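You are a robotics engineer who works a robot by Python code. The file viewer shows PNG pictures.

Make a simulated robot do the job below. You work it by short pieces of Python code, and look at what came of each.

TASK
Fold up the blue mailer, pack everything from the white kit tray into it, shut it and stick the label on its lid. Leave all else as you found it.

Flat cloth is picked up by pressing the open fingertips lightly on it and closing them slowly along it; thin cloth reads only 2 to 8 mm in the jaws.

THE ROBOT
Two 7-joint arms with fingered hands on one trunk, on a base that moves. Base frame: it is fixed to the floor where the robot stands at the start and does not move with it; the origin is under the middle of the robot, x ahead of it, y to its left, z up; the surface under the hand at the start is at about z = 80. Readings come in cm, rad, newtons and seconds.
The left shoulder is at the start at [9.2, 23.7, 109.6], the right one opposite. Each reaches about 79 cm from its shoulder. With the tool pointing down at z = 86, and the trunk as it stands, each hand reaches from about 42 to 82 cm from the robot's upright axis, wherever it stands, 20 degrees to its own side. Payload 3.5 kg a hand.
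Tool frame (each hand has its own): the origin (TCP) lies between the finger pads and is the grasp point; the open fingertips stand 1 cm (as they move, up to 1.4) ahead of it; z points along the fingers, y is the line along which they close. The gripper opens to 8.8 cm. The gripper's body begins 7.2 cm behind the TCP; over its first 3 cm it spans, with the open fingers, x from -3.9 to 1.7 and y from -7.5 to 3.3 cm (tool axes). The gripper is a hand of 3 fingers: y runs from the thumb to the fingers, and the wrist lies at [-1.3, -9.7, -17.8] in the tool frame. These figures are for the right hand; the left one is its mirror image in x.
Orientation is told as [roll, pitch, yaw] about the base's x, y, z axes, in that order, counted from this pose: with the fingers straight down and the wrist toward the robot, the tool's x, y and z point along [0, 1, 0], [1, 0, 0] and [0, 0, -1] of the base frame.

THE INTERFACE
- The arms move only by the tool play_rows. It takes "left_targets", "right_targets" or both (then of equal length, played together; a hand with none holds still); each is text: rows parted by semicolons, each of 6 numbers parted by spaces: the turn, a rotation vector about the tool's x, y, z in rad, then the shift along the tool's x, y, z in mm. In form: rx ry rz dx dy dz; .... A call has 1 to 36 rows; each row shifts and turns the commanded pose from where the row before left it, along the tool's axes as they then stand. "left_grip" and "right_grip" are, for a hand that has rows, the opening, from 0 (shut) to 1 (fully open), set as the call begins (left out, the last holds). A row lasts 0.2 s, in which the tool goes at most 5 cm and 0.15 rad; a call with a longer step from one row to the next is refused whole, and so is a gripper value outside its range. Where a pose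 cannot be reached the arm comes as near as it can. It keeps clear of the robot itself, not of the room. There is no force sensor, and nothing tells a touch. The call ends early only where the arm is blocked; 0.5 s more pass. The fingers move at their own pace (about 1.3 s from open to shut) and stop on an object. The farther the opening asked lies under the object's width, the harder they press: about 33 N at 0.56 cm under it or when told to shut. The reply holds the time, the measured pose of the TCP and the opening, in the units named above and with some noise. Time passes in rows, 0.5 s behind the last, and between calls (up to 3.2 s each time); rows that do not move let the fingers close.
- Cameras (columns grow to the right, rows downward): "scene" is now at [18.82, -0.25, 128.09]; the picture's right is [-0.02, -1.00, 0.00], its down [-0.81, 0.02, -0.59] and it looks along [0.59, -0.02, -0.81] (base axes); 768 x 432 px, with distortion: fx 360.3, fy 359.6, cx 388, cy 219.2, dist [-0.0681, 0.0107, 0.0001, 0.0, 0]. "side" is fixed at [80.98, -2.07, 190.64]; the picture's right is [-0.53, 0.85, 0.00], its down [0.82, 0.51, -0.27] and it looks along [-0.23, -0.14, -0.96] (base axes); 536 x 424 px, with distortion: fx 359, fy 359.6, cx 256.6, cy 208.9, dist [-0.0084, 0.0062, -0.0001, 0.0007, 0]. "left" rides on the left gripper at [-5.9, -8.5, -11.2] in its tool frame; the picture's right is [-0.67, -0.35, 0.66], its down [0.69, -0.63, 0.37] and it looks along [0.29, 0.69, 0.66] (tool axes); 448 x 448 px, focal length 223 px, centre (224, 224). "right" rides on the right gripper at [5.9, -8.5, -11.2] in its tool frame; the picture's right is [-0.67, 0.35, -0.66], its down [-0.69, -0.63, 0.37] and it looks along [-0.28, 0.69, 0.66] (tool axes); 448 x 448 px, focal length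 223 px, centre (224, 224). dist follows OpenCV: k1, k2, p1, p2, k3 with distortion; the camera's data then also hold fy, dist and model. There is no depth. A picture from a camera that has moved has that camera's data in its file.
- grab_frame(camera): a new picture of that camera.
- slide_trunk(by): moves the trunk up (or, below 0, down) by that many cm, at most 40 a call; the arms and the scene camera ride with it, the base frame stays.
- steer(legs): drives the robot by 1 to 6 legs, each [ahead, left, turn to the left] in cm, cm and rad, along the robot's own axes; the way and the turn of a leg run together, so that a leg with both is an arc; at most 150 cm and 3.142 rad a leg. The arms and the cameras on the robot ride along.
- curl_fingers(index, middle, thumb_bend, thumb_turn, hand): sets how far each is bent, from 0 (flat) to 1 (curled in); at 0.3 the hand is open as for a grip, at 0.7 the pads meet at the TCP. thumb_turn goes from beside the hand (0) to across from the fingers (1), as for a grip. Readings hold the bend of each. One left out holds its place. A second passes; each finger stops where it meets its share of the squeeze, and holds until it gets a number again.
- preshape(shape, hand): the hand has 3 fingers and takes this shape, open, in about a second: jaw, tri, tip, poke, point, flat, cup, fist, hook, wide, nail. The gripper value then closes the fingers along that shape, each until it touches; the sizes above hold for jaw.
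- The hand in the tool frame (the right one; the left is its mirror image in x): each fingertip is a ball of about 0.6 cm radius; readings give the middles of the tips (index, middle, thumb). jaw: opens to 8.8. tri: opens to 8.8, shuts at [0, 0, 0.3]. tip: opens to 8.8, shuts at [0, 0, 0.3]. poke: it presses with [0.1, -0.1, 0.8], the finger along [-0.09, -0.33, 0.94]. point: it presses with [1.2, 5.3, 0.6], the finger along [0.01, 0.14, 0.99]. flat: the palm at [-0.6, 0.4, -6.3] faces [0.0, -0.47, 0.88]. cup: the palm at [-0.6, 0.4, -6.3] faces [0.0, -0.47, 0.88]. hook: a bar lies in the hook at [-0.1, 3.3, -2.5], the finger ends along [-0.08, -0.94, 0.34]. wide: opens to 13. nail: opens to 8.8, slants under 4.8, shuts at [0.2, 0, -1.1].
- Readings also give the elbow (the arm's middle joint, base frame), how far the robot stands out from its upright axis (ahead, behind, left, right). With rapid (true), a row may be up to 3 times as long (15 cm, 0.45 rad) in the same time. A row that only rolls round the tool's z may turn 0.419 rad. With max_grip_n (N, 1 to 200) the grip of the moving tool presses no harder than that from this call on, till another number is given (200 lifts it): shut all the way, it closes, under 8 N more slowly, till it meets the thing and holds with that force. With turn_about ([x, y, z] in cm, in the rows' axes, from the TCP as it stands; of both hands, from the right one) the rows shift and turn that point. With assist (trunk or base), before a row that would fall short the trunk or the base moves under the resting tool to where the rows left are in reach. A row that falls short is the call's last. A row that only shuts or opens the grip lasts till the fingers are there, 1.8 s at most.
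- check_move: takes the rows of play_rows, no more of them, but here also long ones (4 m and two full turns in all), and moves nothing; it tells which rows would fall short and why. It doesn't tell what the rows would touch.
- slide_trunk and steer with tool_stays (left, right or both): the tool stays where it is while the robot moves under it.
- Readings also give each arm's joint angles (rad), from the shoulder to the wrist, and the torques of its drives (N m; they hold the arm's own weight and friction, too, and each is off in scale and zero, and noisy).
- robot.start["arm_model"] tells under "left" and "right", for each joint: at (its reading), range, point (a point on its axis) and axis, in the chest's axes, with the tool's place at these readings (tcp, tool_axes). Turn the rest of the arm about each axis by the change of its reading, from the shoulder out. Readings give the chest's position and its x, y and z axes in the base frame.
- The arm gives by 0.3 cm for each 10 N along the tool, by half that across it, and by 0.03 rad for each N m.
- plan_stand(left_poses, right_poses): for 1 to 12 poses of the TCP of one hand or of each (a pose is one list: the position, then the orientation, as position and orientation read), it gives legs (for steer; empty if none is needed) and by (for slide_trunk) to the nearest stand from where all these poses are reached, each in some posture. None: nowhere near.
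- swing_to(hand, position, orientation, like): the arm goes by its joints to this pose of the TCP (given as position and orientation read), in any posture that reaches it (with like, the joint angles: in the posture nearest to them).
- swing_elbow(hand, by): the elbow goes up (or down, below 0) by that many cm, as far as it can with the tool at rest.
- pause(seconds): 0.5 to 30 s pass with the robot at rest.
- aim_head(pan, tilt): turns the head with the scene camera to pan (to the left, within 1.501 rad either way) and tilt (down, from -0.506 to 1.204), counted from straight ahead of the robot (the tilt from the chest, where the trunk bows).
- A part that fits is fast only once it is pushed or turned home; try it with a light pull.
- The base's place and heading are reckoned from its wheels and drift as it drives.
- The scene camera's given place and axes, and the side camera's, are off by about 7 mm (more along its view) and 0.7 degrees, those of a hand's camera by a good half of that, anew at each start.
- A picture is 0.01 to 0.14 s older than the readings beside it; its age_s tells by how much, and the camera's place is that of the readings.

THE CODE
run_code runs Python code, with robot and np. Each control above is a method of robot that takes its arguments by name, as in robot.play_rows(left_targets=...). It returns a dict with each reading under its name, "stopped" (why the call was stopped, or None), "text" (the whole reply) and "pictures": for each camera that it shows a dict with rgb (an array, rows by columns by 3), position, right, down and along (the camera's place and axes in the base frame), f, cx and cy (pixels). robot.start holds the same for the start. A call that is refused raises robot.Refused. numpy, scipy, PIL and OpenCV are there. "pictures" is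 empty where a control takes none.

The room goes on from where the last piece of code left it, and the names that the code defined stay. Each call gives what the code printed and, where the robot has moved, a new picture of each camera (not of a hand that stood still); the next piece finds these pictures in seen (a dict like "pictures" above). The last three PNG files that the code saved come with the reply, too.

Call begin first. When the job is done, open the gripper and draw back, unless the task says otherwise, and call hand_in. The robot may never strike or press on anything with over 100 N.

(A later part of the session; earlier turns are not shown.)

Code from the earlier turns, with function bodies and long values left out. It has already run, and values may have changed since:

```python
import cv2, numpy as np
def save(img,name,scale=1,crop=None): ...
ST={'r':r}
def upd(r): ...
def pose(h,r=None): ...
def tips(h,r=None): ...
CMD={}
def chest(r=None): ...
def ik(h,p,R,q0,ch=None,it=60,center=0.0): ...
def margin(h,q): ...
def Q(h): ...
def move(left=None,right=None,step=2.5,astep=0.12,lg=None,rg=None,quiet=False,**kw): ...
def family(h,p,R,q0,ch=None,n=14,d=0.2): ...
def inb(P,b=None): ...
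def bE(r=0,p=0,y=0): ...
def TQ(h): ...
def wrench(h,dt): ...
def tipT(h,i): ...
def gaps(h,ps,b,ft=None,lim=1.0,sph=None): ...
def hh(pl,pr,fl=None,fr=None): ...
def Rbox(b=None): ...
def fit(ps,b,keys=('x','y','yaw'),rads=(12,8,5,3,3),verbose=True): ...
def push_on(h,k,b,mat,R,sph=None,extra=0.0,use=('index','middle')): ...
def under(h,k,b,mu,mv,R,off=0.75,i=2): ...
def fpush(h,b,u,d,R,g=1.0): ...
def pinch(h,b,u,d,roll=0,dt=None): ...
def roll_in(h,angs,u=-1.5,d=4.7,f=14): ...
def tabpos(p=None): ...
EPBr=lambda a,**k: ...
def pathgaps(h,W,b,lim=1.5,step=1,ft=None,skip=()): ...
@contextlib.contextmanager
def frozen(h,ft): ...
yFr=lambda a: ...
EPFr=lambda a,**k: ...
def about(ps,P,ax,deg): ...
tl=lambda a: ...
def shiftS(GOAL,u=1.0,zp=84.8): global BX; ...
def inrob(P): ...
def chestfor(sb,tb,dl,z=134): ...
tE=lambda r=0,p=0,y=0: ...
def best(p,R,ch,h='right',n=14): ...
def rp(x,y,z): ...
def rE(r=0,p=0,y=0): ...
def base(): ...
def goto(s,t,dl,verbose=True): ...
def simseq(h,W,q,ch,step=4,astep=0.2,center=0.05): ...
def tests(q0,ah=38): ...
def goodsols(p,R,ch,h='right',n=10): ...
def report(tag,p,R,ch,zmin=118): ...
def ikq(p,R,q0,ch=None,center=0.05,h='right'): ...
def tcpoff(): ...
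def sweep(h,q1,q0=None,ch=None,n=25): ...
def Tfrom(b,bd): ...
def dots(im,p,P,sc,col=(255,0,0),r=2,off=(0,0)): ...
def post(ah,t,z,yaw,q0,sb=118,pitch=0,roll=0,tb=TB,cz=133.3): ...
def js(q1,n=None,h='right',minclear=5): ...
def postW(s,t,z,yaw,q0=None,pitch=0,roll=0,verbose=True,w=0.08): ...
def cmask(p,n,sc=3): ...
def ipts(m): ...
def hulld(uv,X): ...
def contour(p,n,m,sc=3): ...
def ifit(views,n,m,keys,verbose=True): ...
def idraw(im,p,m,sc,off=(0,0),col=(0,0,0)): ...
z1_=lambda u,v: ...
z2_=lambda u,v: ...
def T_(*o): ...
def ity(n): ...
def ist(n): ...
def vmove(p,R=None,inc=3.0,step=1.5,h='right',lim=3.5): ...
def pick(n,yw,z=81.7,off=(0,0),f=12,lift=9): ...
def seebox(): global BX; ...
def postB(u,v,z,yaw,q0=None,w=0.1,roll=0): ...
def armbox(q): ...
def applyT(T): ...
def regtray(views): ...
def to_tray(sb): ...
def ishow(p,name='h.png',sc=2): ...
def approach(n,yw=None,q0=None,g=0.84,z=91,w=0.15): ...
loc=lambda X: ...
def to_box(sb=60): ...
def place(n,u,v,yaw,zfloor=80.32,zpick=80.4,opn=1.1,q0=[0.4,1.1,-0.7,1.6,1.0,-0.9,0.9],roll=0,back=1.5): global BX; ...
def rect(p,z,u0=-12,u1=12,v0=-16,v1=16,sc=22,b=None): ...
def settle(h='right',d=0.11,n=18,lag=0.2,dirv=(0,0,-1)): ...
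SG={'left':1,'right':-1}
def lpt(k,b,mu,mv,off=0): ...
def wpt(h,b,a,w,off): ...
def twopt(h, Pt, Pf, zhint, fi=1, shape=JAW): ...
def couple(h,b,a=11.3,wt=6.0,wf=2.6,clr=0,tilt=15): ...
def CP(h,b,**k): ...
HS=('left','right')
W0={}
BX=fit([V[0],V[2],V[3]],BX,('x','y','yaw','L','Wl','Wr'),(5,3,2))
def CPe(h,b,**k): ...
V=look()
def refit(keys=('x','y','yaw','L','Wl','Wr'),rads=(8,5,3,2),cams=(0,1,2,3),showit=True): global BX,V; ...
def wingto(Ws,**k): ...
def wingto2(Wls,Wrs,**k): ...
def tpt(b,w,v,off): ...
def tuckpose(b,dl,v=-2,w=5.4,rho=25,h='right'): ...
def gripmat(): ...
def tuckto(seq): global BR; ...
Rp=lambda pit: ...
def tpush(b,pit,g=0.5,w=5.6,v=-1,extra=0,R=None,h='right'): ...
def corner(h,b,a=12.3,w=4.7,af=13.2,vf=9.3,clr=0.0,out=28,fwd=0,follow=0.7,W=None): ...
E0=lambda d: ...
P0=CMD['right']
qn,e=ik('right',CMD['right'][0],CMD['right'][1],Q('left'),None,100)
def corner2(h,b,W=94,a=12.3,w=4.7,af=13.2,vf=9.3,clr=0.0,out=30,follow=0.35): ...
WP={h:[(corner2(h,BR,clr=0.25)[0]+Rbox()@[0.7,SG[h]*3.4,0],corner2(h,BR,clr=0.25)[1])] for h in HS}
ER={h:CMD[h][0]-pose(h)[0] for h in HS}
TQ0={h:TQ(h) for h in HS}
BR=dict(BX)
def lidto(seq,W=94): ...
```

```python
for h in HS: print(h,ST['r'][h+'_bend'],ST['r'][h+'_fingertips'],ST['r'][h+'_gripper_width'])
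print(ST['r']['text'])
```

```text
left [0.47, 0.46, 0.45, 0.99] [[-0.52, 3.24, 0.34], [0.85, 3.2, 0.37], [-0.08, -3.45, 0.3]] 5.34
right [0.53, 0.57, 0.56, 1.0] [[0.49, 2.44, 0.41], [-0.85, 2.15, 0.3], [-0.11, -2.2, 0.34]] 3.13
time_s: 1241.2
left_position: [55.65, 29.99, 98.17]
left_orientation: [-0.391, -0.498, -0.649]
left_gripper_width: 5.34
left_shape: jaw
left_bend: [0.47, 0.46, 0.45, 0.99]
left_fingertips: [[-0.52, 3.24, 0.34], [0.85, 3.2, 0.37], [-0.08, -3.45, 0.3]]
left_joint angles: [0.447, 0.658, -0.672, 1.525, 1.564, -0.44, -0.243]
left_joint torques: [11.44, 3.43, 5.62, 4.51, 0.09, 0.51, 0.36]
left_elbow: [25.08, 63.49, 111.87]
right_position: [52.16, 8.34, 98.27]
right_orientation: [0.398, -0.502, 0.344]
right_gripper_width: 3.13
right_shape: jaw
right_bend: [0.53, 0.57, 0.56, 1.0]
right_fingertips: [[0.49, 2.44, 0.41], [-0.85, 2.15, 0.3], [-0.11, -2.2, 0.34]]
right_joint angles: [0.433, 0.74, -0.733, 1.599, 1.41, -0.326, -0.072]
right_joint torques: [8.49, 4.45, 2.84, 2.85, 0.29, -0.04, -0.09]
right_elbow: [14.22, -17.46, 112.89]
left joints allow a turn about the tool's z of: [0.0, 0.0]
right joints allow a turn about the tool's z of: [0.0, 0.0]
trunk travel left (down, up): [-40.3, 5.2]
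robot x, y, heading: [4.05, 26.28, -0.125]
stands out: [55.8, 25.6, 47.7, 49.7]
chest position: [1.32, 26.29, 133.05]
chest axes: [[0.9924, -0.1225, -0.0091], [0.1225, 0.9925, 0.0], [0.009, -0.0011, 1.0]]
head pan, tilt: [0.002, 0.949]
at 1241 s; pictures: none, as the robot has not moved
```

```python
for h in ('right','left'): upd(robot.curl_fingers(index=0.47,middle=0.46,thumb_bend=0.45,hand=h))
for h in HS: print(h,ST['r'][h+'_bend'],ST['r'][h+'_fingertips'])
BR=dict(BX)
lidto([(30,0.9),(38,0.9)],W=93); BX.update(L=37,Wl=92,Wr=92); refit(('x','y','yaw','L','Wl','Wr'),(10,6,3,2))
for h in HS: print(h,ST['r'][h+'_bend'],gaps(h,pose(h),BX,None,1.0))
```

```text
left [0.46, 0.46, 0.49, 0.99] [[-0.48, 3.19, 0.26], [0.85, 3.2, 0.37], [-0.08, -3.15, 0.22]]
right [0.46, 0.46, 0.38, 1.0] [[0.53, 3.2, 0.39], [-0.94, 3.25, 0.24], [-0.39, -4.33, 0.13]]
left at [53.41 30.25 96.32] err [-0.32  0.02  0.32] rot err [ 0.  -0.2 -0.1] w 5.24 elb [20.04, 61.1, 107.63] mg 0.91
right at [50.56  8.94 97.07] err [ 0.16 -0.03  0.05] rot err [ 0.1 -0.2  0.4] w 5.97 elb [10.41, -14.26, 108.54] mg 0.94
left F [15.59 -1.61 -0.53]
right F [10.81  0.   -2.  ]
{'x': 51.26, 'y': 19.33, 'yaw': -7.74, 'F': 88.13, 'z': 80.3, 'B': 90.07, 'Sl': 90.0, 'Sr': 90.0, 'L': 32.55, 'EFl': 90.0, 'EFr': 90.0, 'EBl': 90.0, 'EBr': 90.0, 'T': 76.9, 'Wl': 89.61, 'Wr': 90.12, 'Il': 180.0, 'Ir': 180.0} n [172, 184, 80, 37] med 0.65
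left [0.48, 0.46, 0.45, 0.99] {'index/L': -0.3, 'indextip/L': -0.5, 'middle/L': 0.6, 'middletip/L': 0.3, 'index/T': 0.5, 'index/Wl': 0.3, 'thumb/Wl': 0.4, 'thumbtip/Wl': 0.0}
right [0.48, 0.46, 0.38, 1.0] {'index/L': 0.2, 'indextip/L': 0.0, 'middletip/L': 0.9, 'index/T': 0.6, 'thumb/Wr': 0.2, 'thumbtip/Wr': -0.2}
at 1246 s; pictures: scene, right, left, side, o.png
```

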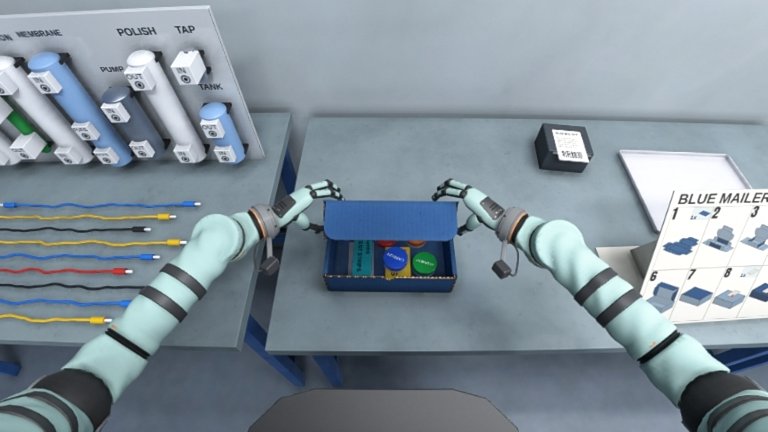

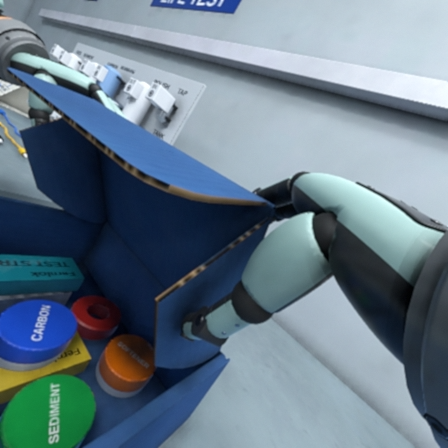

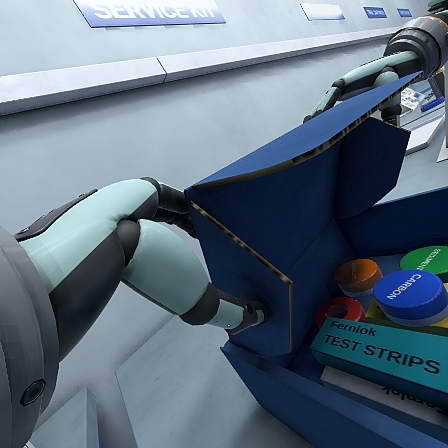

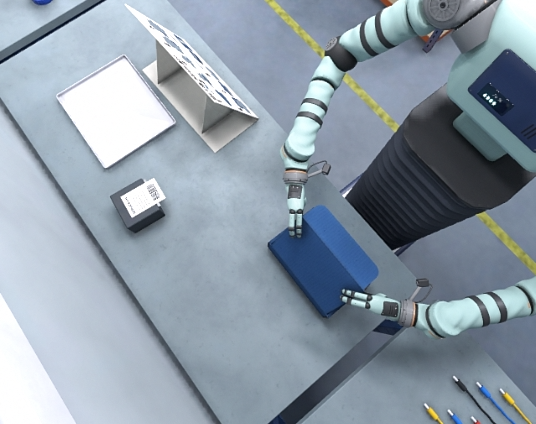

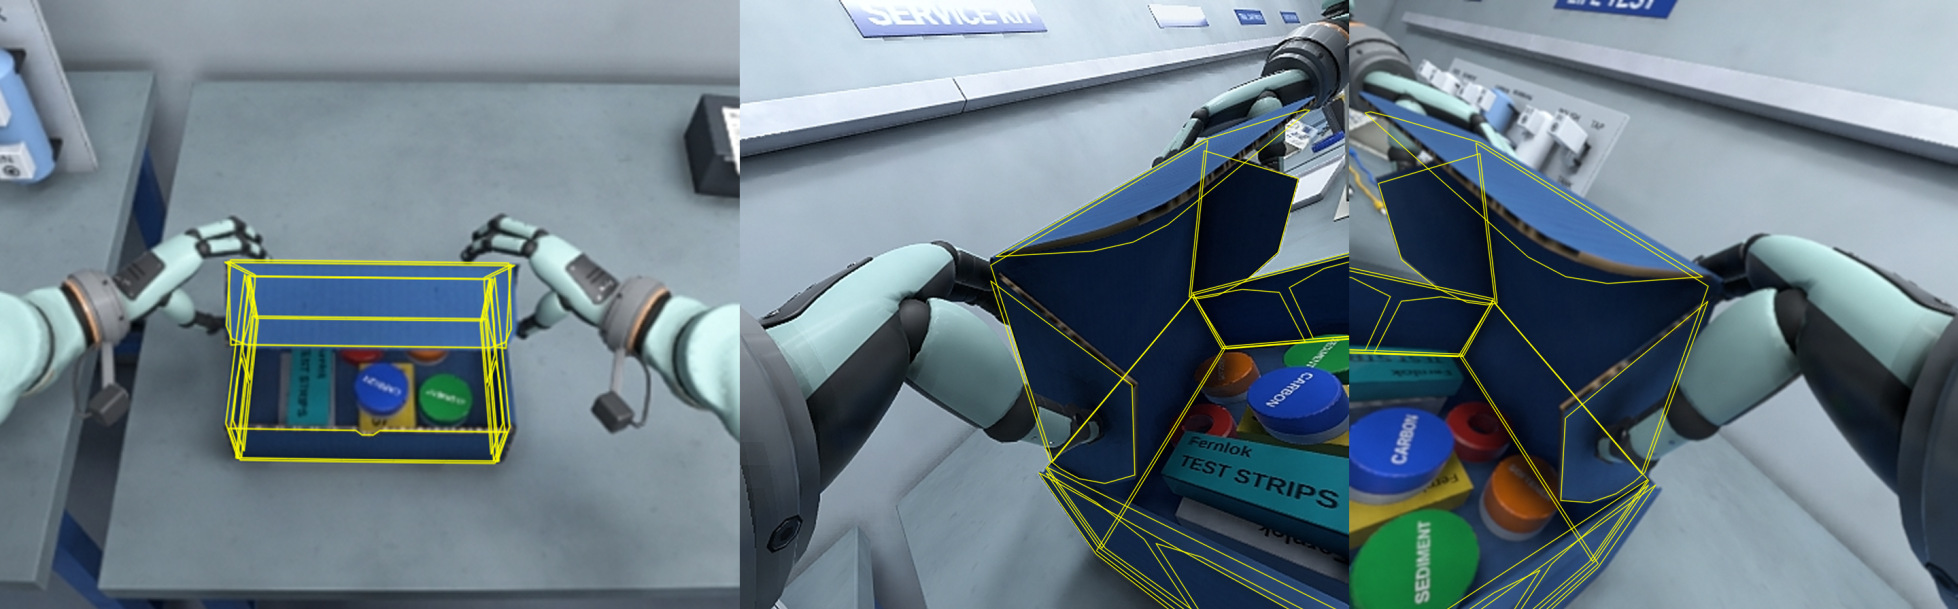

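```python
def gam(im,g=0.55): return (255*(im/255.)**g).astype(np.uint8)
save(np.hstack([cv2.resize(gam(V[2]['rgb'][260:448,190:400]),None,fx=4,fy=4,interpolation=cv2.INTER_CUBIC),cv2.resize(gam(V[3]['rgb'][260:448,50:260]),None,fx=4,fy=4,interpolation=cv2.INTER_CUBIC)]),'z.png')
b=fit([V[0],V[1],V[2],V[3]],dict(BX,T=72),('x','y','yaw','L','T','Wl','Wr','pitch','B'),(6,4,3,2))
```

```text
{'x': 51.43, 'y': 19.34, 'yaw': -7.72, 'F': 88.13, 'pitch': -1.64, 'z': 80.3, 'B': 90.81, 'Sl': 90.0, 'Sr': 90.0, 'L': 30.32, 'EFl': 90.0, 'EFr': 90.0, 'EBl': 90.0, 'EBr': 90.0, 'T': 72.54, 'Wl': 89.3, 'Wr': 89.46, 'Il': 180.0, 'Ir': 180.0} n [174, 182, 92, 72] med 0.6
at 1246 s; pictures: z.png
```

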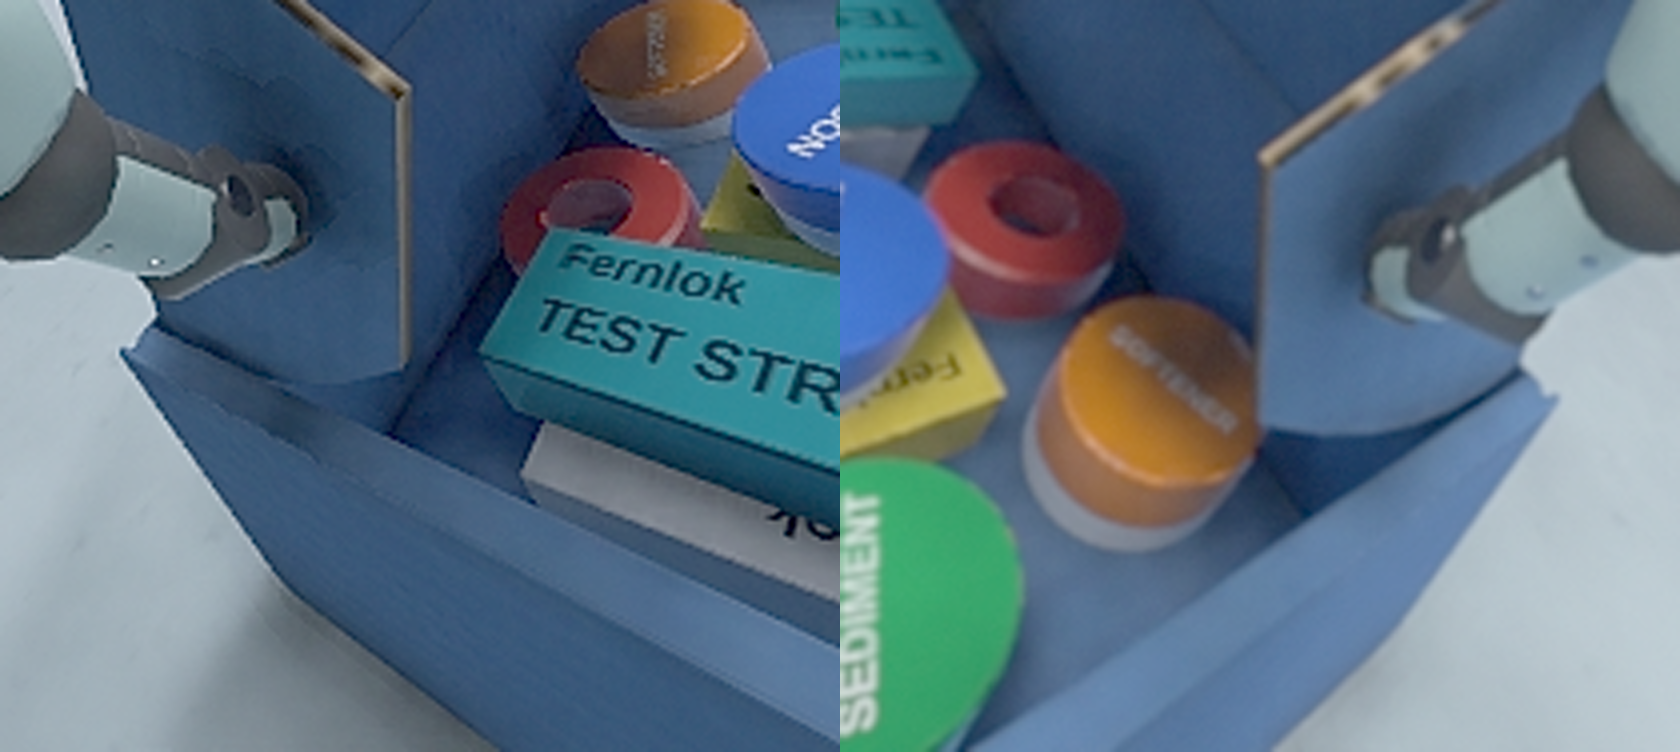

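```python
def corner3(h,b,W=95,a=11.2,af=12.1,vf=9.3,out=30,follow=0.35):
    sg=SG[h]; bb=dict(b,Wl=W,Wr=W); ti,tt=tipT(h,0),tipT(h,2); D=np.linalg.norm(ti-tt)
    Pf=lpt('L',bb,16.25+af,sg*vf,-0.72); ws=np.linspace(3,6.5,71); Pts=[wpt(h,bb,a,w,-0.72) for w in ws]; i=int(np.argmin([abs(np.linalg.norm(P-Pf)-D) for P in Pts])); Pt=Pts[i]
    z=Rbox(bb)@E0(-follow*bb['L'])@np.array([0,-sg*np.sin(np.radians(out)),-np.cos(np.radians(out))])
    def fr(a,z): a=a/np.linalg.norm(a); z=z-a*(z@a); z/=np.linalg.norm(z); return np.stack([a,z,np.cross(a,z)],1)
    R=fr(Pf-Pt,z)@fr(ti-tt,np.array([0,0,1.])).T
    return (Pt-R@tt+ER[h],R)
ER={h:CMD[h][0]-pose(h)[0] for h in HS}; BR=dict(BX,yaw=-8.2)
for h in HS: print(inb(CMD[h][0],BX),inb(corner3(h,dict(BR,L=34))[0],BX))
def lid3(seq,W=96):
    move(**{h:[corner3(h,dict(BR,L=L),W=W,a=11.2-da,af=12.1-da) for L,da in seq] for h in HS},step=0.7,astep=0.06)
lid3([(33,0.2),(39,0.3),(45,0.4)]); BX.update(L=43,Wl=93,Wr=93,T=72); refit(('x','y','yaw','L','T','Wl','Wr'),(10,6,3,2))
for h in HS: print(h,ST['r'][h+'_bend'],gaps(h,pose(h),BX,None,1.0))
```

```text
[ 0.98 11.14 96.  ] [ 0.73 11.02 96.36]
[  0.54 -10.38  97.02] [ -0.13 -10.73  96.7 ]
left at [51.97 30.21 94.6 ] err [-0.33 -0.05  0.24] rot err [ 0.  -0.4  0.2] w 5.38 elb [15.59, 57.28, 104.57] mg 0.73
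right at [48.59  8.9  94.75] err [ 0.1  -0.02  0.11] rot err [-0.1 -0.   0.1] w 5.99 elb [13.74, -18.67, 113.66] mg 0.98
{'x': 50.71, 'y': 19.0, 'yaw': -8.31, 'F': 88.13, 'z': 80.3, 'B': 90.07, 'Sl': 90.0, 'Sr': 90.0, 'L': 40.83, 'EFl': 90.0, 'EFr': 90.0, 'EBl': 90.0, 'EBr': 90.0, 'T': 73.64, 'Wl': 93.06, 'Wr': 97.04, 'Il': 180.0, 'Ir': 180.0} n [196, 162, 83, 72] med 0.67
left [0.47, 0.46, 0.42, 1.0] {'index/L': -0.3, 'indextip/L': -0.5, 'middle/L': 0.4, 'middletip/L': 0.1, 'index/Wl': 0.3, 'middle/Wl': 1.0, 'middletip/Wl': 0.9, 'thumb/Wl': 0.6, 'thumbtip/Wl': 0.2}
right [0.47, 0.46, 0.38, 1.0] {'index/L': -0.2, 'indextip/L': -0.3, 'middle/L': 0.5, 'middletip/L': 0.2, 'index/T': 0.5, 'index/Wr': -0.1, 'thumb/Wr': 0.2, 'thumbtip/Wr': -0.2}
at 1248 s; pictures: scene, right, left, side, o.png
```

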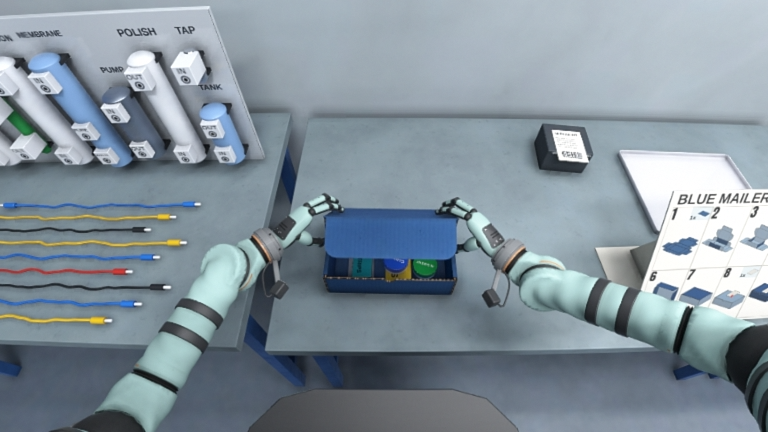

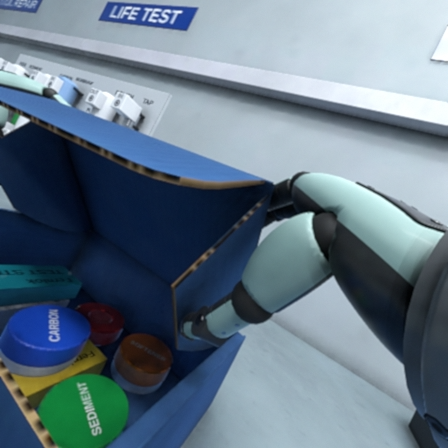

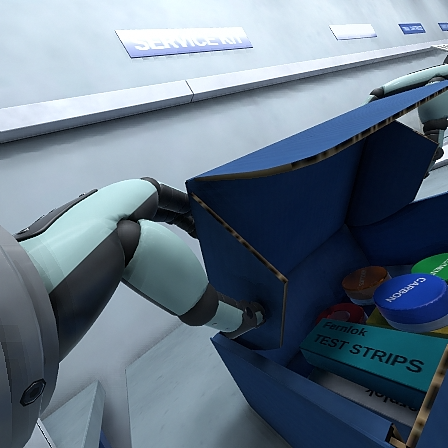

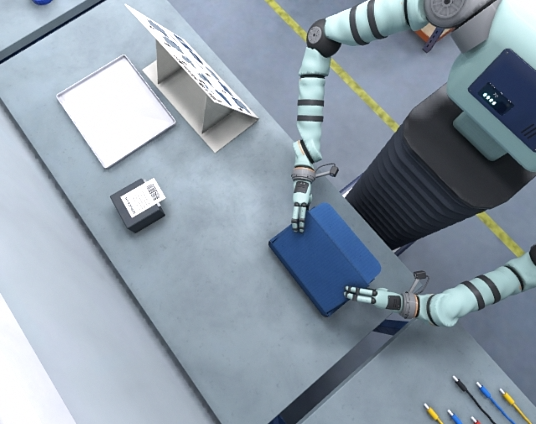

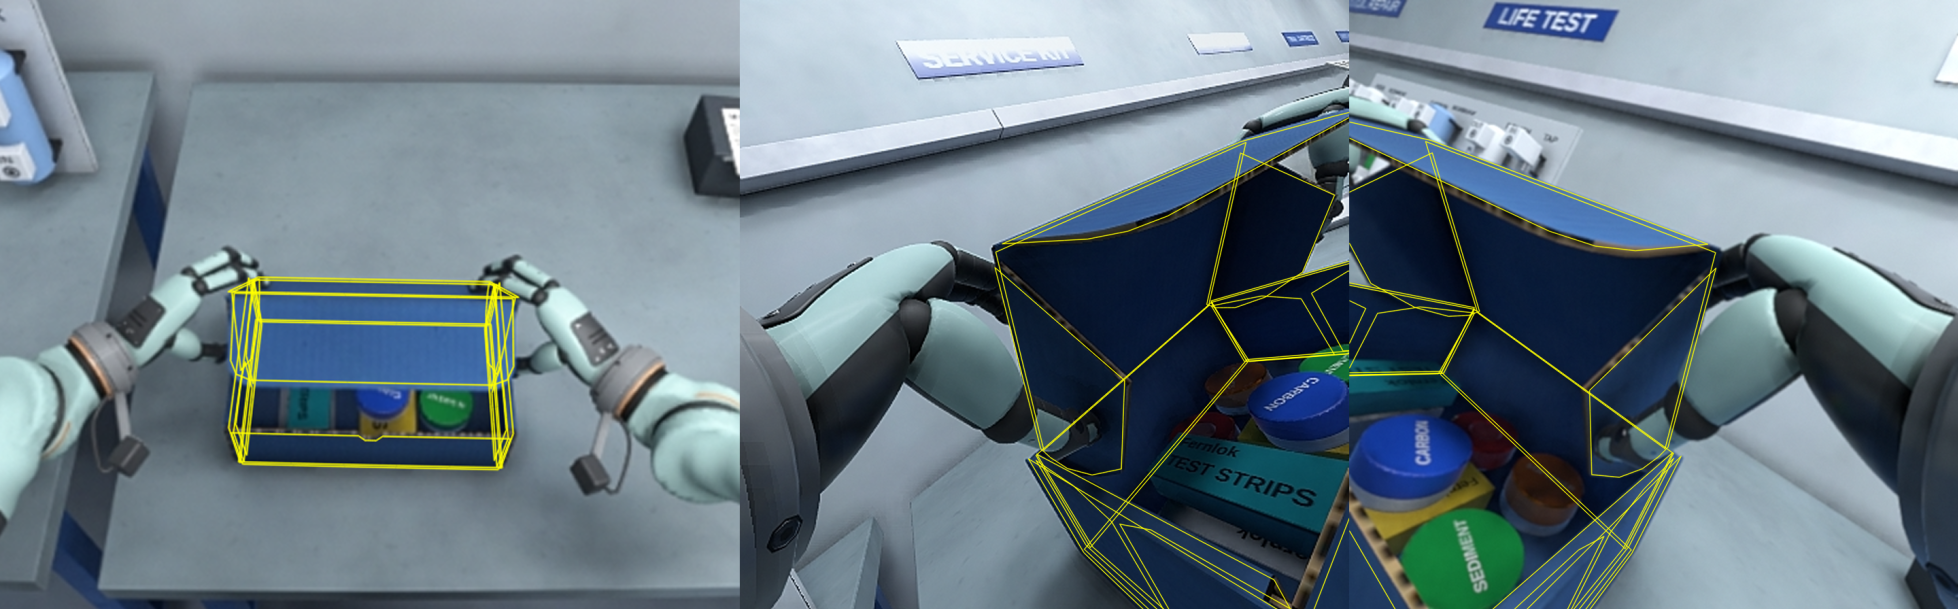

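```python
BR=dict(BX)
lid3([(47,0.1),(54,0.0)],W=93); BX.update(L=51); refit(('x','y','yaw','L','T','Wl','Wr'),(8,5,3,2),showit=False)
for h in HS: print(h,Q(h),gaps(h,pose(h),BX,None,1.5))
move(**{h:[CMD[h][0]+Rbox()@[0,SG[h]*1.2,0]] for h in HS},step=0.5)
refit(('x','y','yaw','L','T','Wl','Wr'),(8,5,3,2))
```

```text
left at [50.32 30.16 93.36] err [-0.21 -0.04  0.27] rot err [-0.  -0.4  0.2] w 4.87 elb [14.34, 55.44, 103.79] mg 0.60
right at [46.76  8.68 93.32] err [0.15 0.03 0.04] rot err [ 0.1 -0.1 -0. ] w 5.91 elb [14.15, -18.28, 113.45] mg 1.10
{'x': 49.65, 'y': 18.78, 'yaw': -9.19, 'F': 88.13, 'z': 80.3, 'B': 90.07, 'Sl': 90.0, 'Sr': 90.0, 'L': 48.02, 'EFl': 90.0, 'EFr': 90.0, 'EBl': 90.0, 'EBr': 90.0, 'T': 67.97, 'Wl': 94.53, 'Wr': 95.1, 'Il': 180.0, 'Ir': 180.0} n [182, 175, 72, 54] med 0.63
left [ 0.09  0.24 -0.21  1.36  2.27 -0.85 -1.46] {'index/L': -0.6, 'indextip/L': -0.6, 'middle/L': 0.3, 'middletip/L': 0.0, 'index/T': 1.2, 'index/Wl': 0.3, 'indextip/Wl': 1.5, 'middle/Wl': 0.9, 'middletip/Wl': 0.9, 'thumb/Wl': 0.9, 'thumbtip/Wl': 0.5}
right [ 0.48  0.8  -1.26  1.41  0.74  0.8  -0.07] {'index/L': -0.6, 'indextip/L': -0.6, 'middle/L': 0.4, 'middletip/L': 0.1, 'index/T': 0.8, 'thumb/Sr': 1.1, 'thumbtip/Sr': 1.1, 'thumb/Ir': 1.0, 'thumbtip/Ir': 0.8, 'index/Wr': -0.2, 'middle/Wr': 1.4, 'middletip/Wr': 1.4, 'thumb/Wr': 0.3, 'thumbtip/Wr': -0.1}
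left at [50.57 31.42 93.38] err [-0.15  0.03  0.29] rot err [ 0.  -0.2  0.1] w 5.44 elb [14.17, 55.99, 104.16] mg 0.57
right at [46.56  7.51 93.23] err [ 0.14  0.05 -0.05] rot err [ 0.1 -0.1 -0. ] w 6.18 elb [14.08, -18.71, 114.06] mg 1.11
{'x': 49.69, 'y': 18.94, 'yaw': -8.94, 'F': 88.13, 'z': 80.3, 'B': 90.07, 'Sl': 90.0, 'Sr': 90.0, 'L': 46.87, 'EFl': 90.0, 'EFr': 90.0, 'EBl': 90.0, 'EBr': 90.0, 'T': 66.81, 'Wl': 94.47, 'Wr': 83.83, 'Il': 180.0, 'Ir': 180.0} n [206, 197, 80, 37] med 0.59
at 1250 s; pictures: scene, right, left, side, o.png
```

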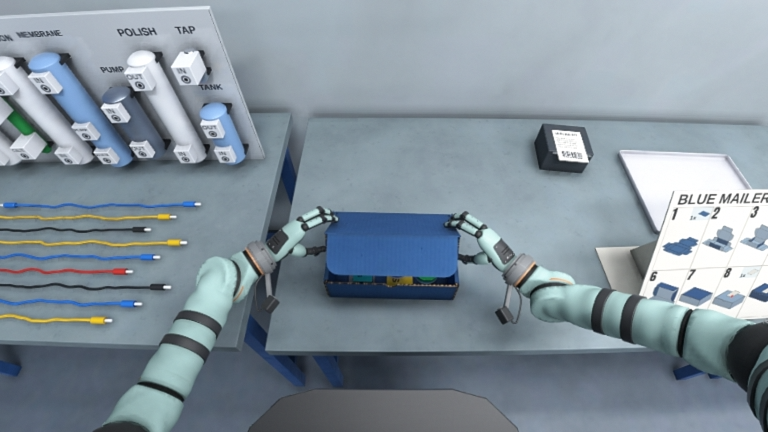

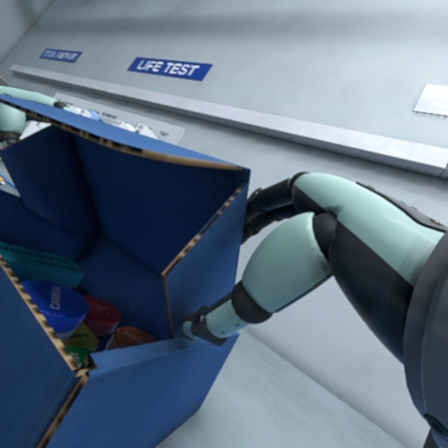

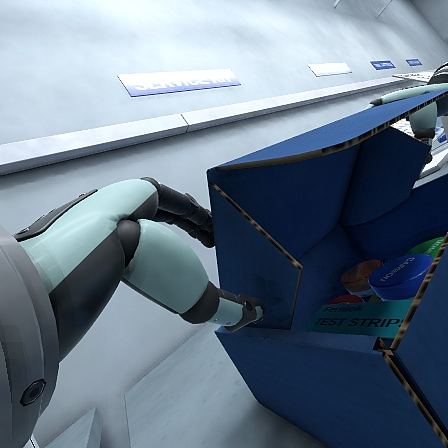

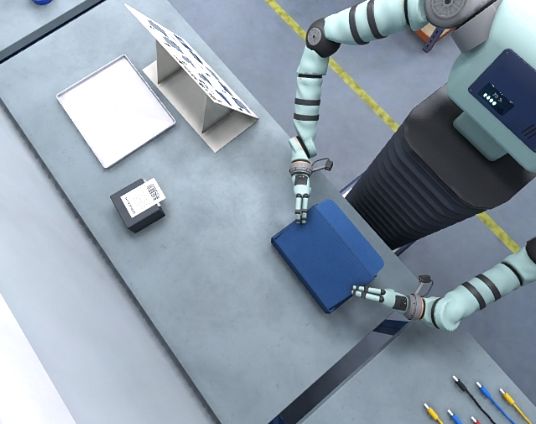

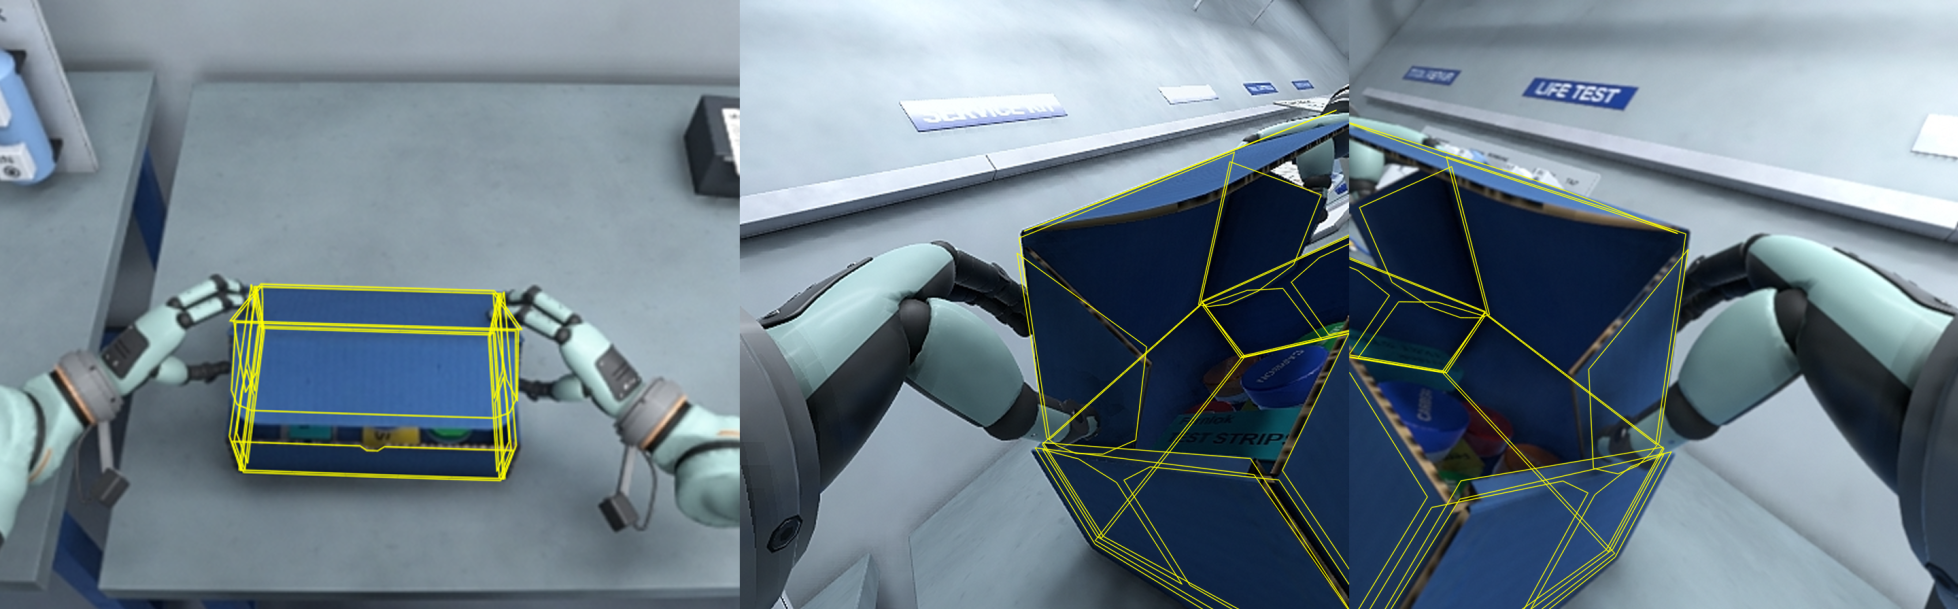

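```python
nL=Rbox()@[np.cos(np.radians(45)),0,np.sin(np.radians(45))]
move(**{h:[CMD[h][0]+nL*1.5+Rbox()@[0,SG[h]*0.8,0],CMD[h][0]+nL*3.5+Rbox()@[0,SG[h]*2.5,0]] for h in HS},step=0.5,quiet=True)
move(**{h:[CMD[h][0]+Rbox()@[0,SG[h]*6,3]] for h in HS},step=1.5)
BX.update(L=42,T=72,Wl=89,Wr=89); refit(('x','y','yaw','L','T','Wl','Wr'),(14,10,6,3,2))
```

```text
left at [54.3  39.43 98.96] err [-0.18  0.03  0.39] rot err [ 0.  -0.2  0.1] w 5.1 elb [17.16, 61.65, 106.64] mg 0.46
right at [47.81 -1.32 98.67] err [ 0.27 -0.   -0.08] rot err [ 0.2 -0.1  0.1] w 6.03 elb [13.36, -23.0, 119.85] mg 1.05
{'x': 49.7, 'y': 19.08, 'yaw': -8.69, 'F': 88.13, 'z': 80.3, 'B': 90.07, 'Sl': 90.0, 'Sr': 90.0, 'L': 36.62, 'EFl': 90.0, 'EFr': 90.0, 'EBl': 90.0, 'EBr': 90.0, 'T': 67.14, 'Wl': 81.4, 'Wr': 81.24, 'Il': 180.0, 'Ir': 180.0} n [251, 208, 80, 54] med 0.65
at 1254 s; pictures: scene, right, left, side, o.png
```

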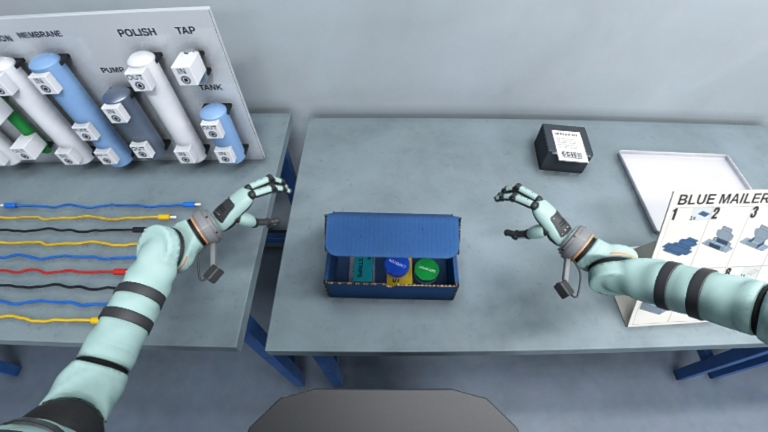

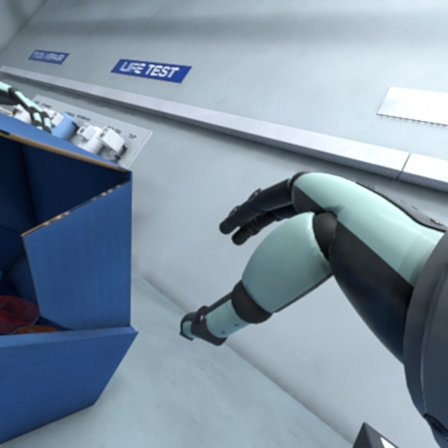

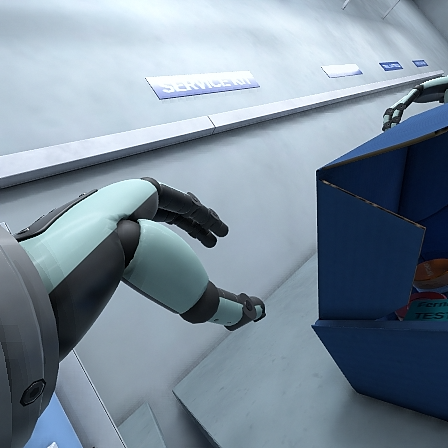

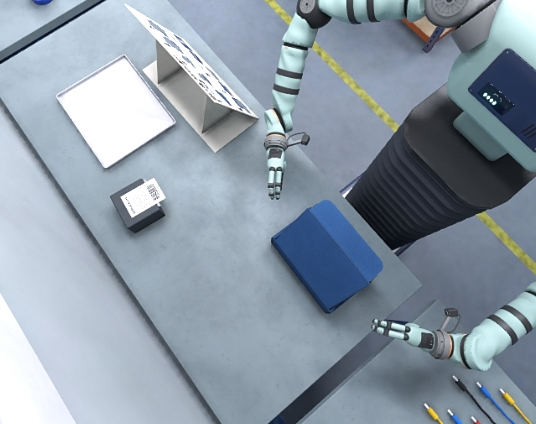

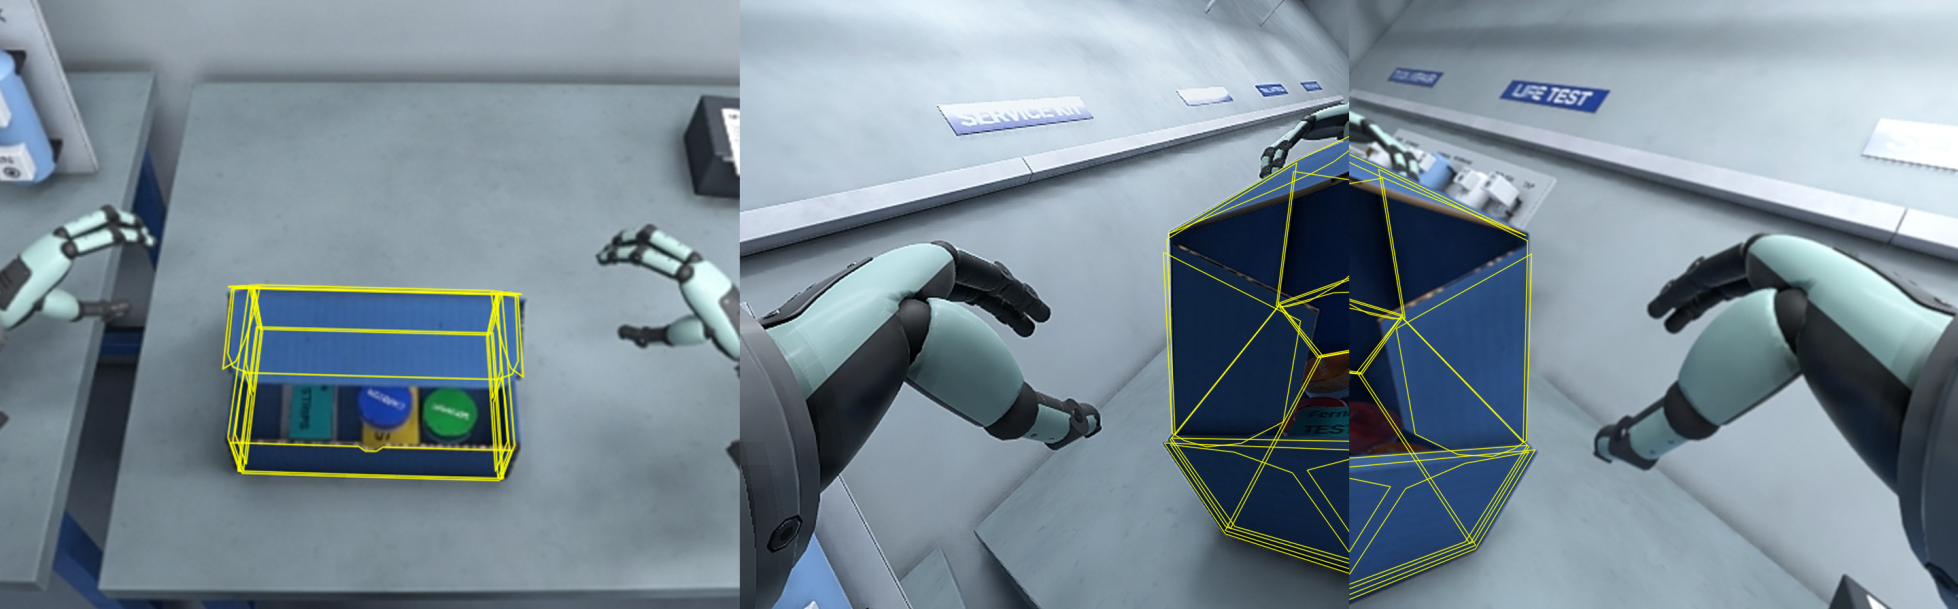

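```python
move(**{h:[CMD[h][0]+[0,0,8]] for h in HS},lg=0.0,rg=0.0,max_grip_n=200)
b0=base(); goto(b0[0],b0[1]-8,b0[2])
BX.update(L=39,T=72,Wl=88,Wr=88); refit(('x','y','yaw','L','T'),(10,6,3,2),cams=(0,2,3))
print(ST['r']['left_fingertips'],ST['r']['right_fingertips'])
ALLF=('index','middle','thumb')
def lidpress(b,a=9.0,v=3.0,R=None,h='left',extra=0): return push_on(h,'L',b,(16.25+a,v),bE(0,0,-75) if R is None else R,extra=extra,use=ALLF)
def tuckpress(b,w=4.8,v=-1.5,R=None,extra=0): return push_on('right','T',b,(32.45+w,v),bE(0,-48,33) if R is None else R,extra=extra,use=ALLF)
c0,C0=chest()
for dz in (0,-8):
    ch=(c0+[0,0,dz],C0)
    for L,T in ((39,72),(55,72),(58,104),(70,100)):
        b=dict(BX,L=L,T=T); pl=lidpress(b); pr=tuckpress(b); o=[]
        for h,ps,q0 in (('left',pl,[0.85,0.8,-0.9,1.4,1.5,-1.1,0.0]),('right',pr,[0.6,0.5,-0.9,1.7,0.3,-1.0,1.2])):
            F_=family(h,ps[0],ps[1],np.array(q0),ch,n=6); q=max(F_,key=lambda x:min(margin(h,x),0.7)+min(-x[5],0.9)-0.1*np.abs(x-q0).sum()); o.append((q,round(margin(h,q),2)))
        print(dz,L,T,o,hh(pl,pr))
        if dz==0: print('   ',gaps('left',pl,b,None,1.2),gaps('right',pr,b,None,1.2))
```

```text
left at [ 54.15  39.45 106.81] err [-0.33  0.05  0.24] rot err [ 0.  -0.2  0.1] w 2.37 elb [17.49, 65.77, 108.78] mg 0.58
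right at [ 47.53  -1.45 106.52] err [-0.01 -0.13 -0.23] rot err [ 0.  -0.1 -0.1] w 2.55 elb [11.89, -25.91, 124.89] mg 0.78
base [ 24.04 -35.74   0.93]
{'x': 49.68, 'y': 18.99, 'yaw': -8.64, 'F': 88.13, 'z': 80.3, 'B': 90.07, 'Sl': 90.0, 'Sr': 90.0, 'L': 37.24, 'EFl': 90.0, 'EFr': 90.0, 'EBl': 90.0, 'EBr': 90.0, 'T': 76.24, 'Wl': 88.0, 'Wr': 88.0, 'Il': 180.0, 'Ir': 180.0} n [185, 111, 95] med 0.66
[[-0.47, -0.21, 0.22], [0.92, -0.03, 0.27], [0.22, 0.01, 0.03]] [[0.42, -0.39, 0.06], [-0.94, 0.0, 0.18], [-0.24, 0.0, 0.02]]
Traceback (most recent call last):
  File "code248", line 14, in <module>
    F_=family(h,ps[0],ps[1],np.array(q0),ch,n=6); q=max(F_,key=lambda x:min(margin(h,x),0.7)+min(-x[5],0.9)-0.1*np.abs(x-q0).sum()); o.append((q,round(margin(h,q),2)))
                                                    ~~~^^^^^^^^^^^^^^^^^^^^^^^^^^^^^^^^^^^^^^^^^^^^^^^^^^^^^^^^^^^^^^^^^^^^^^^^^^^^
ValueError: max() iterable argument is empty
at 1257 s; pictures: scene, right, left, side, o.png
```

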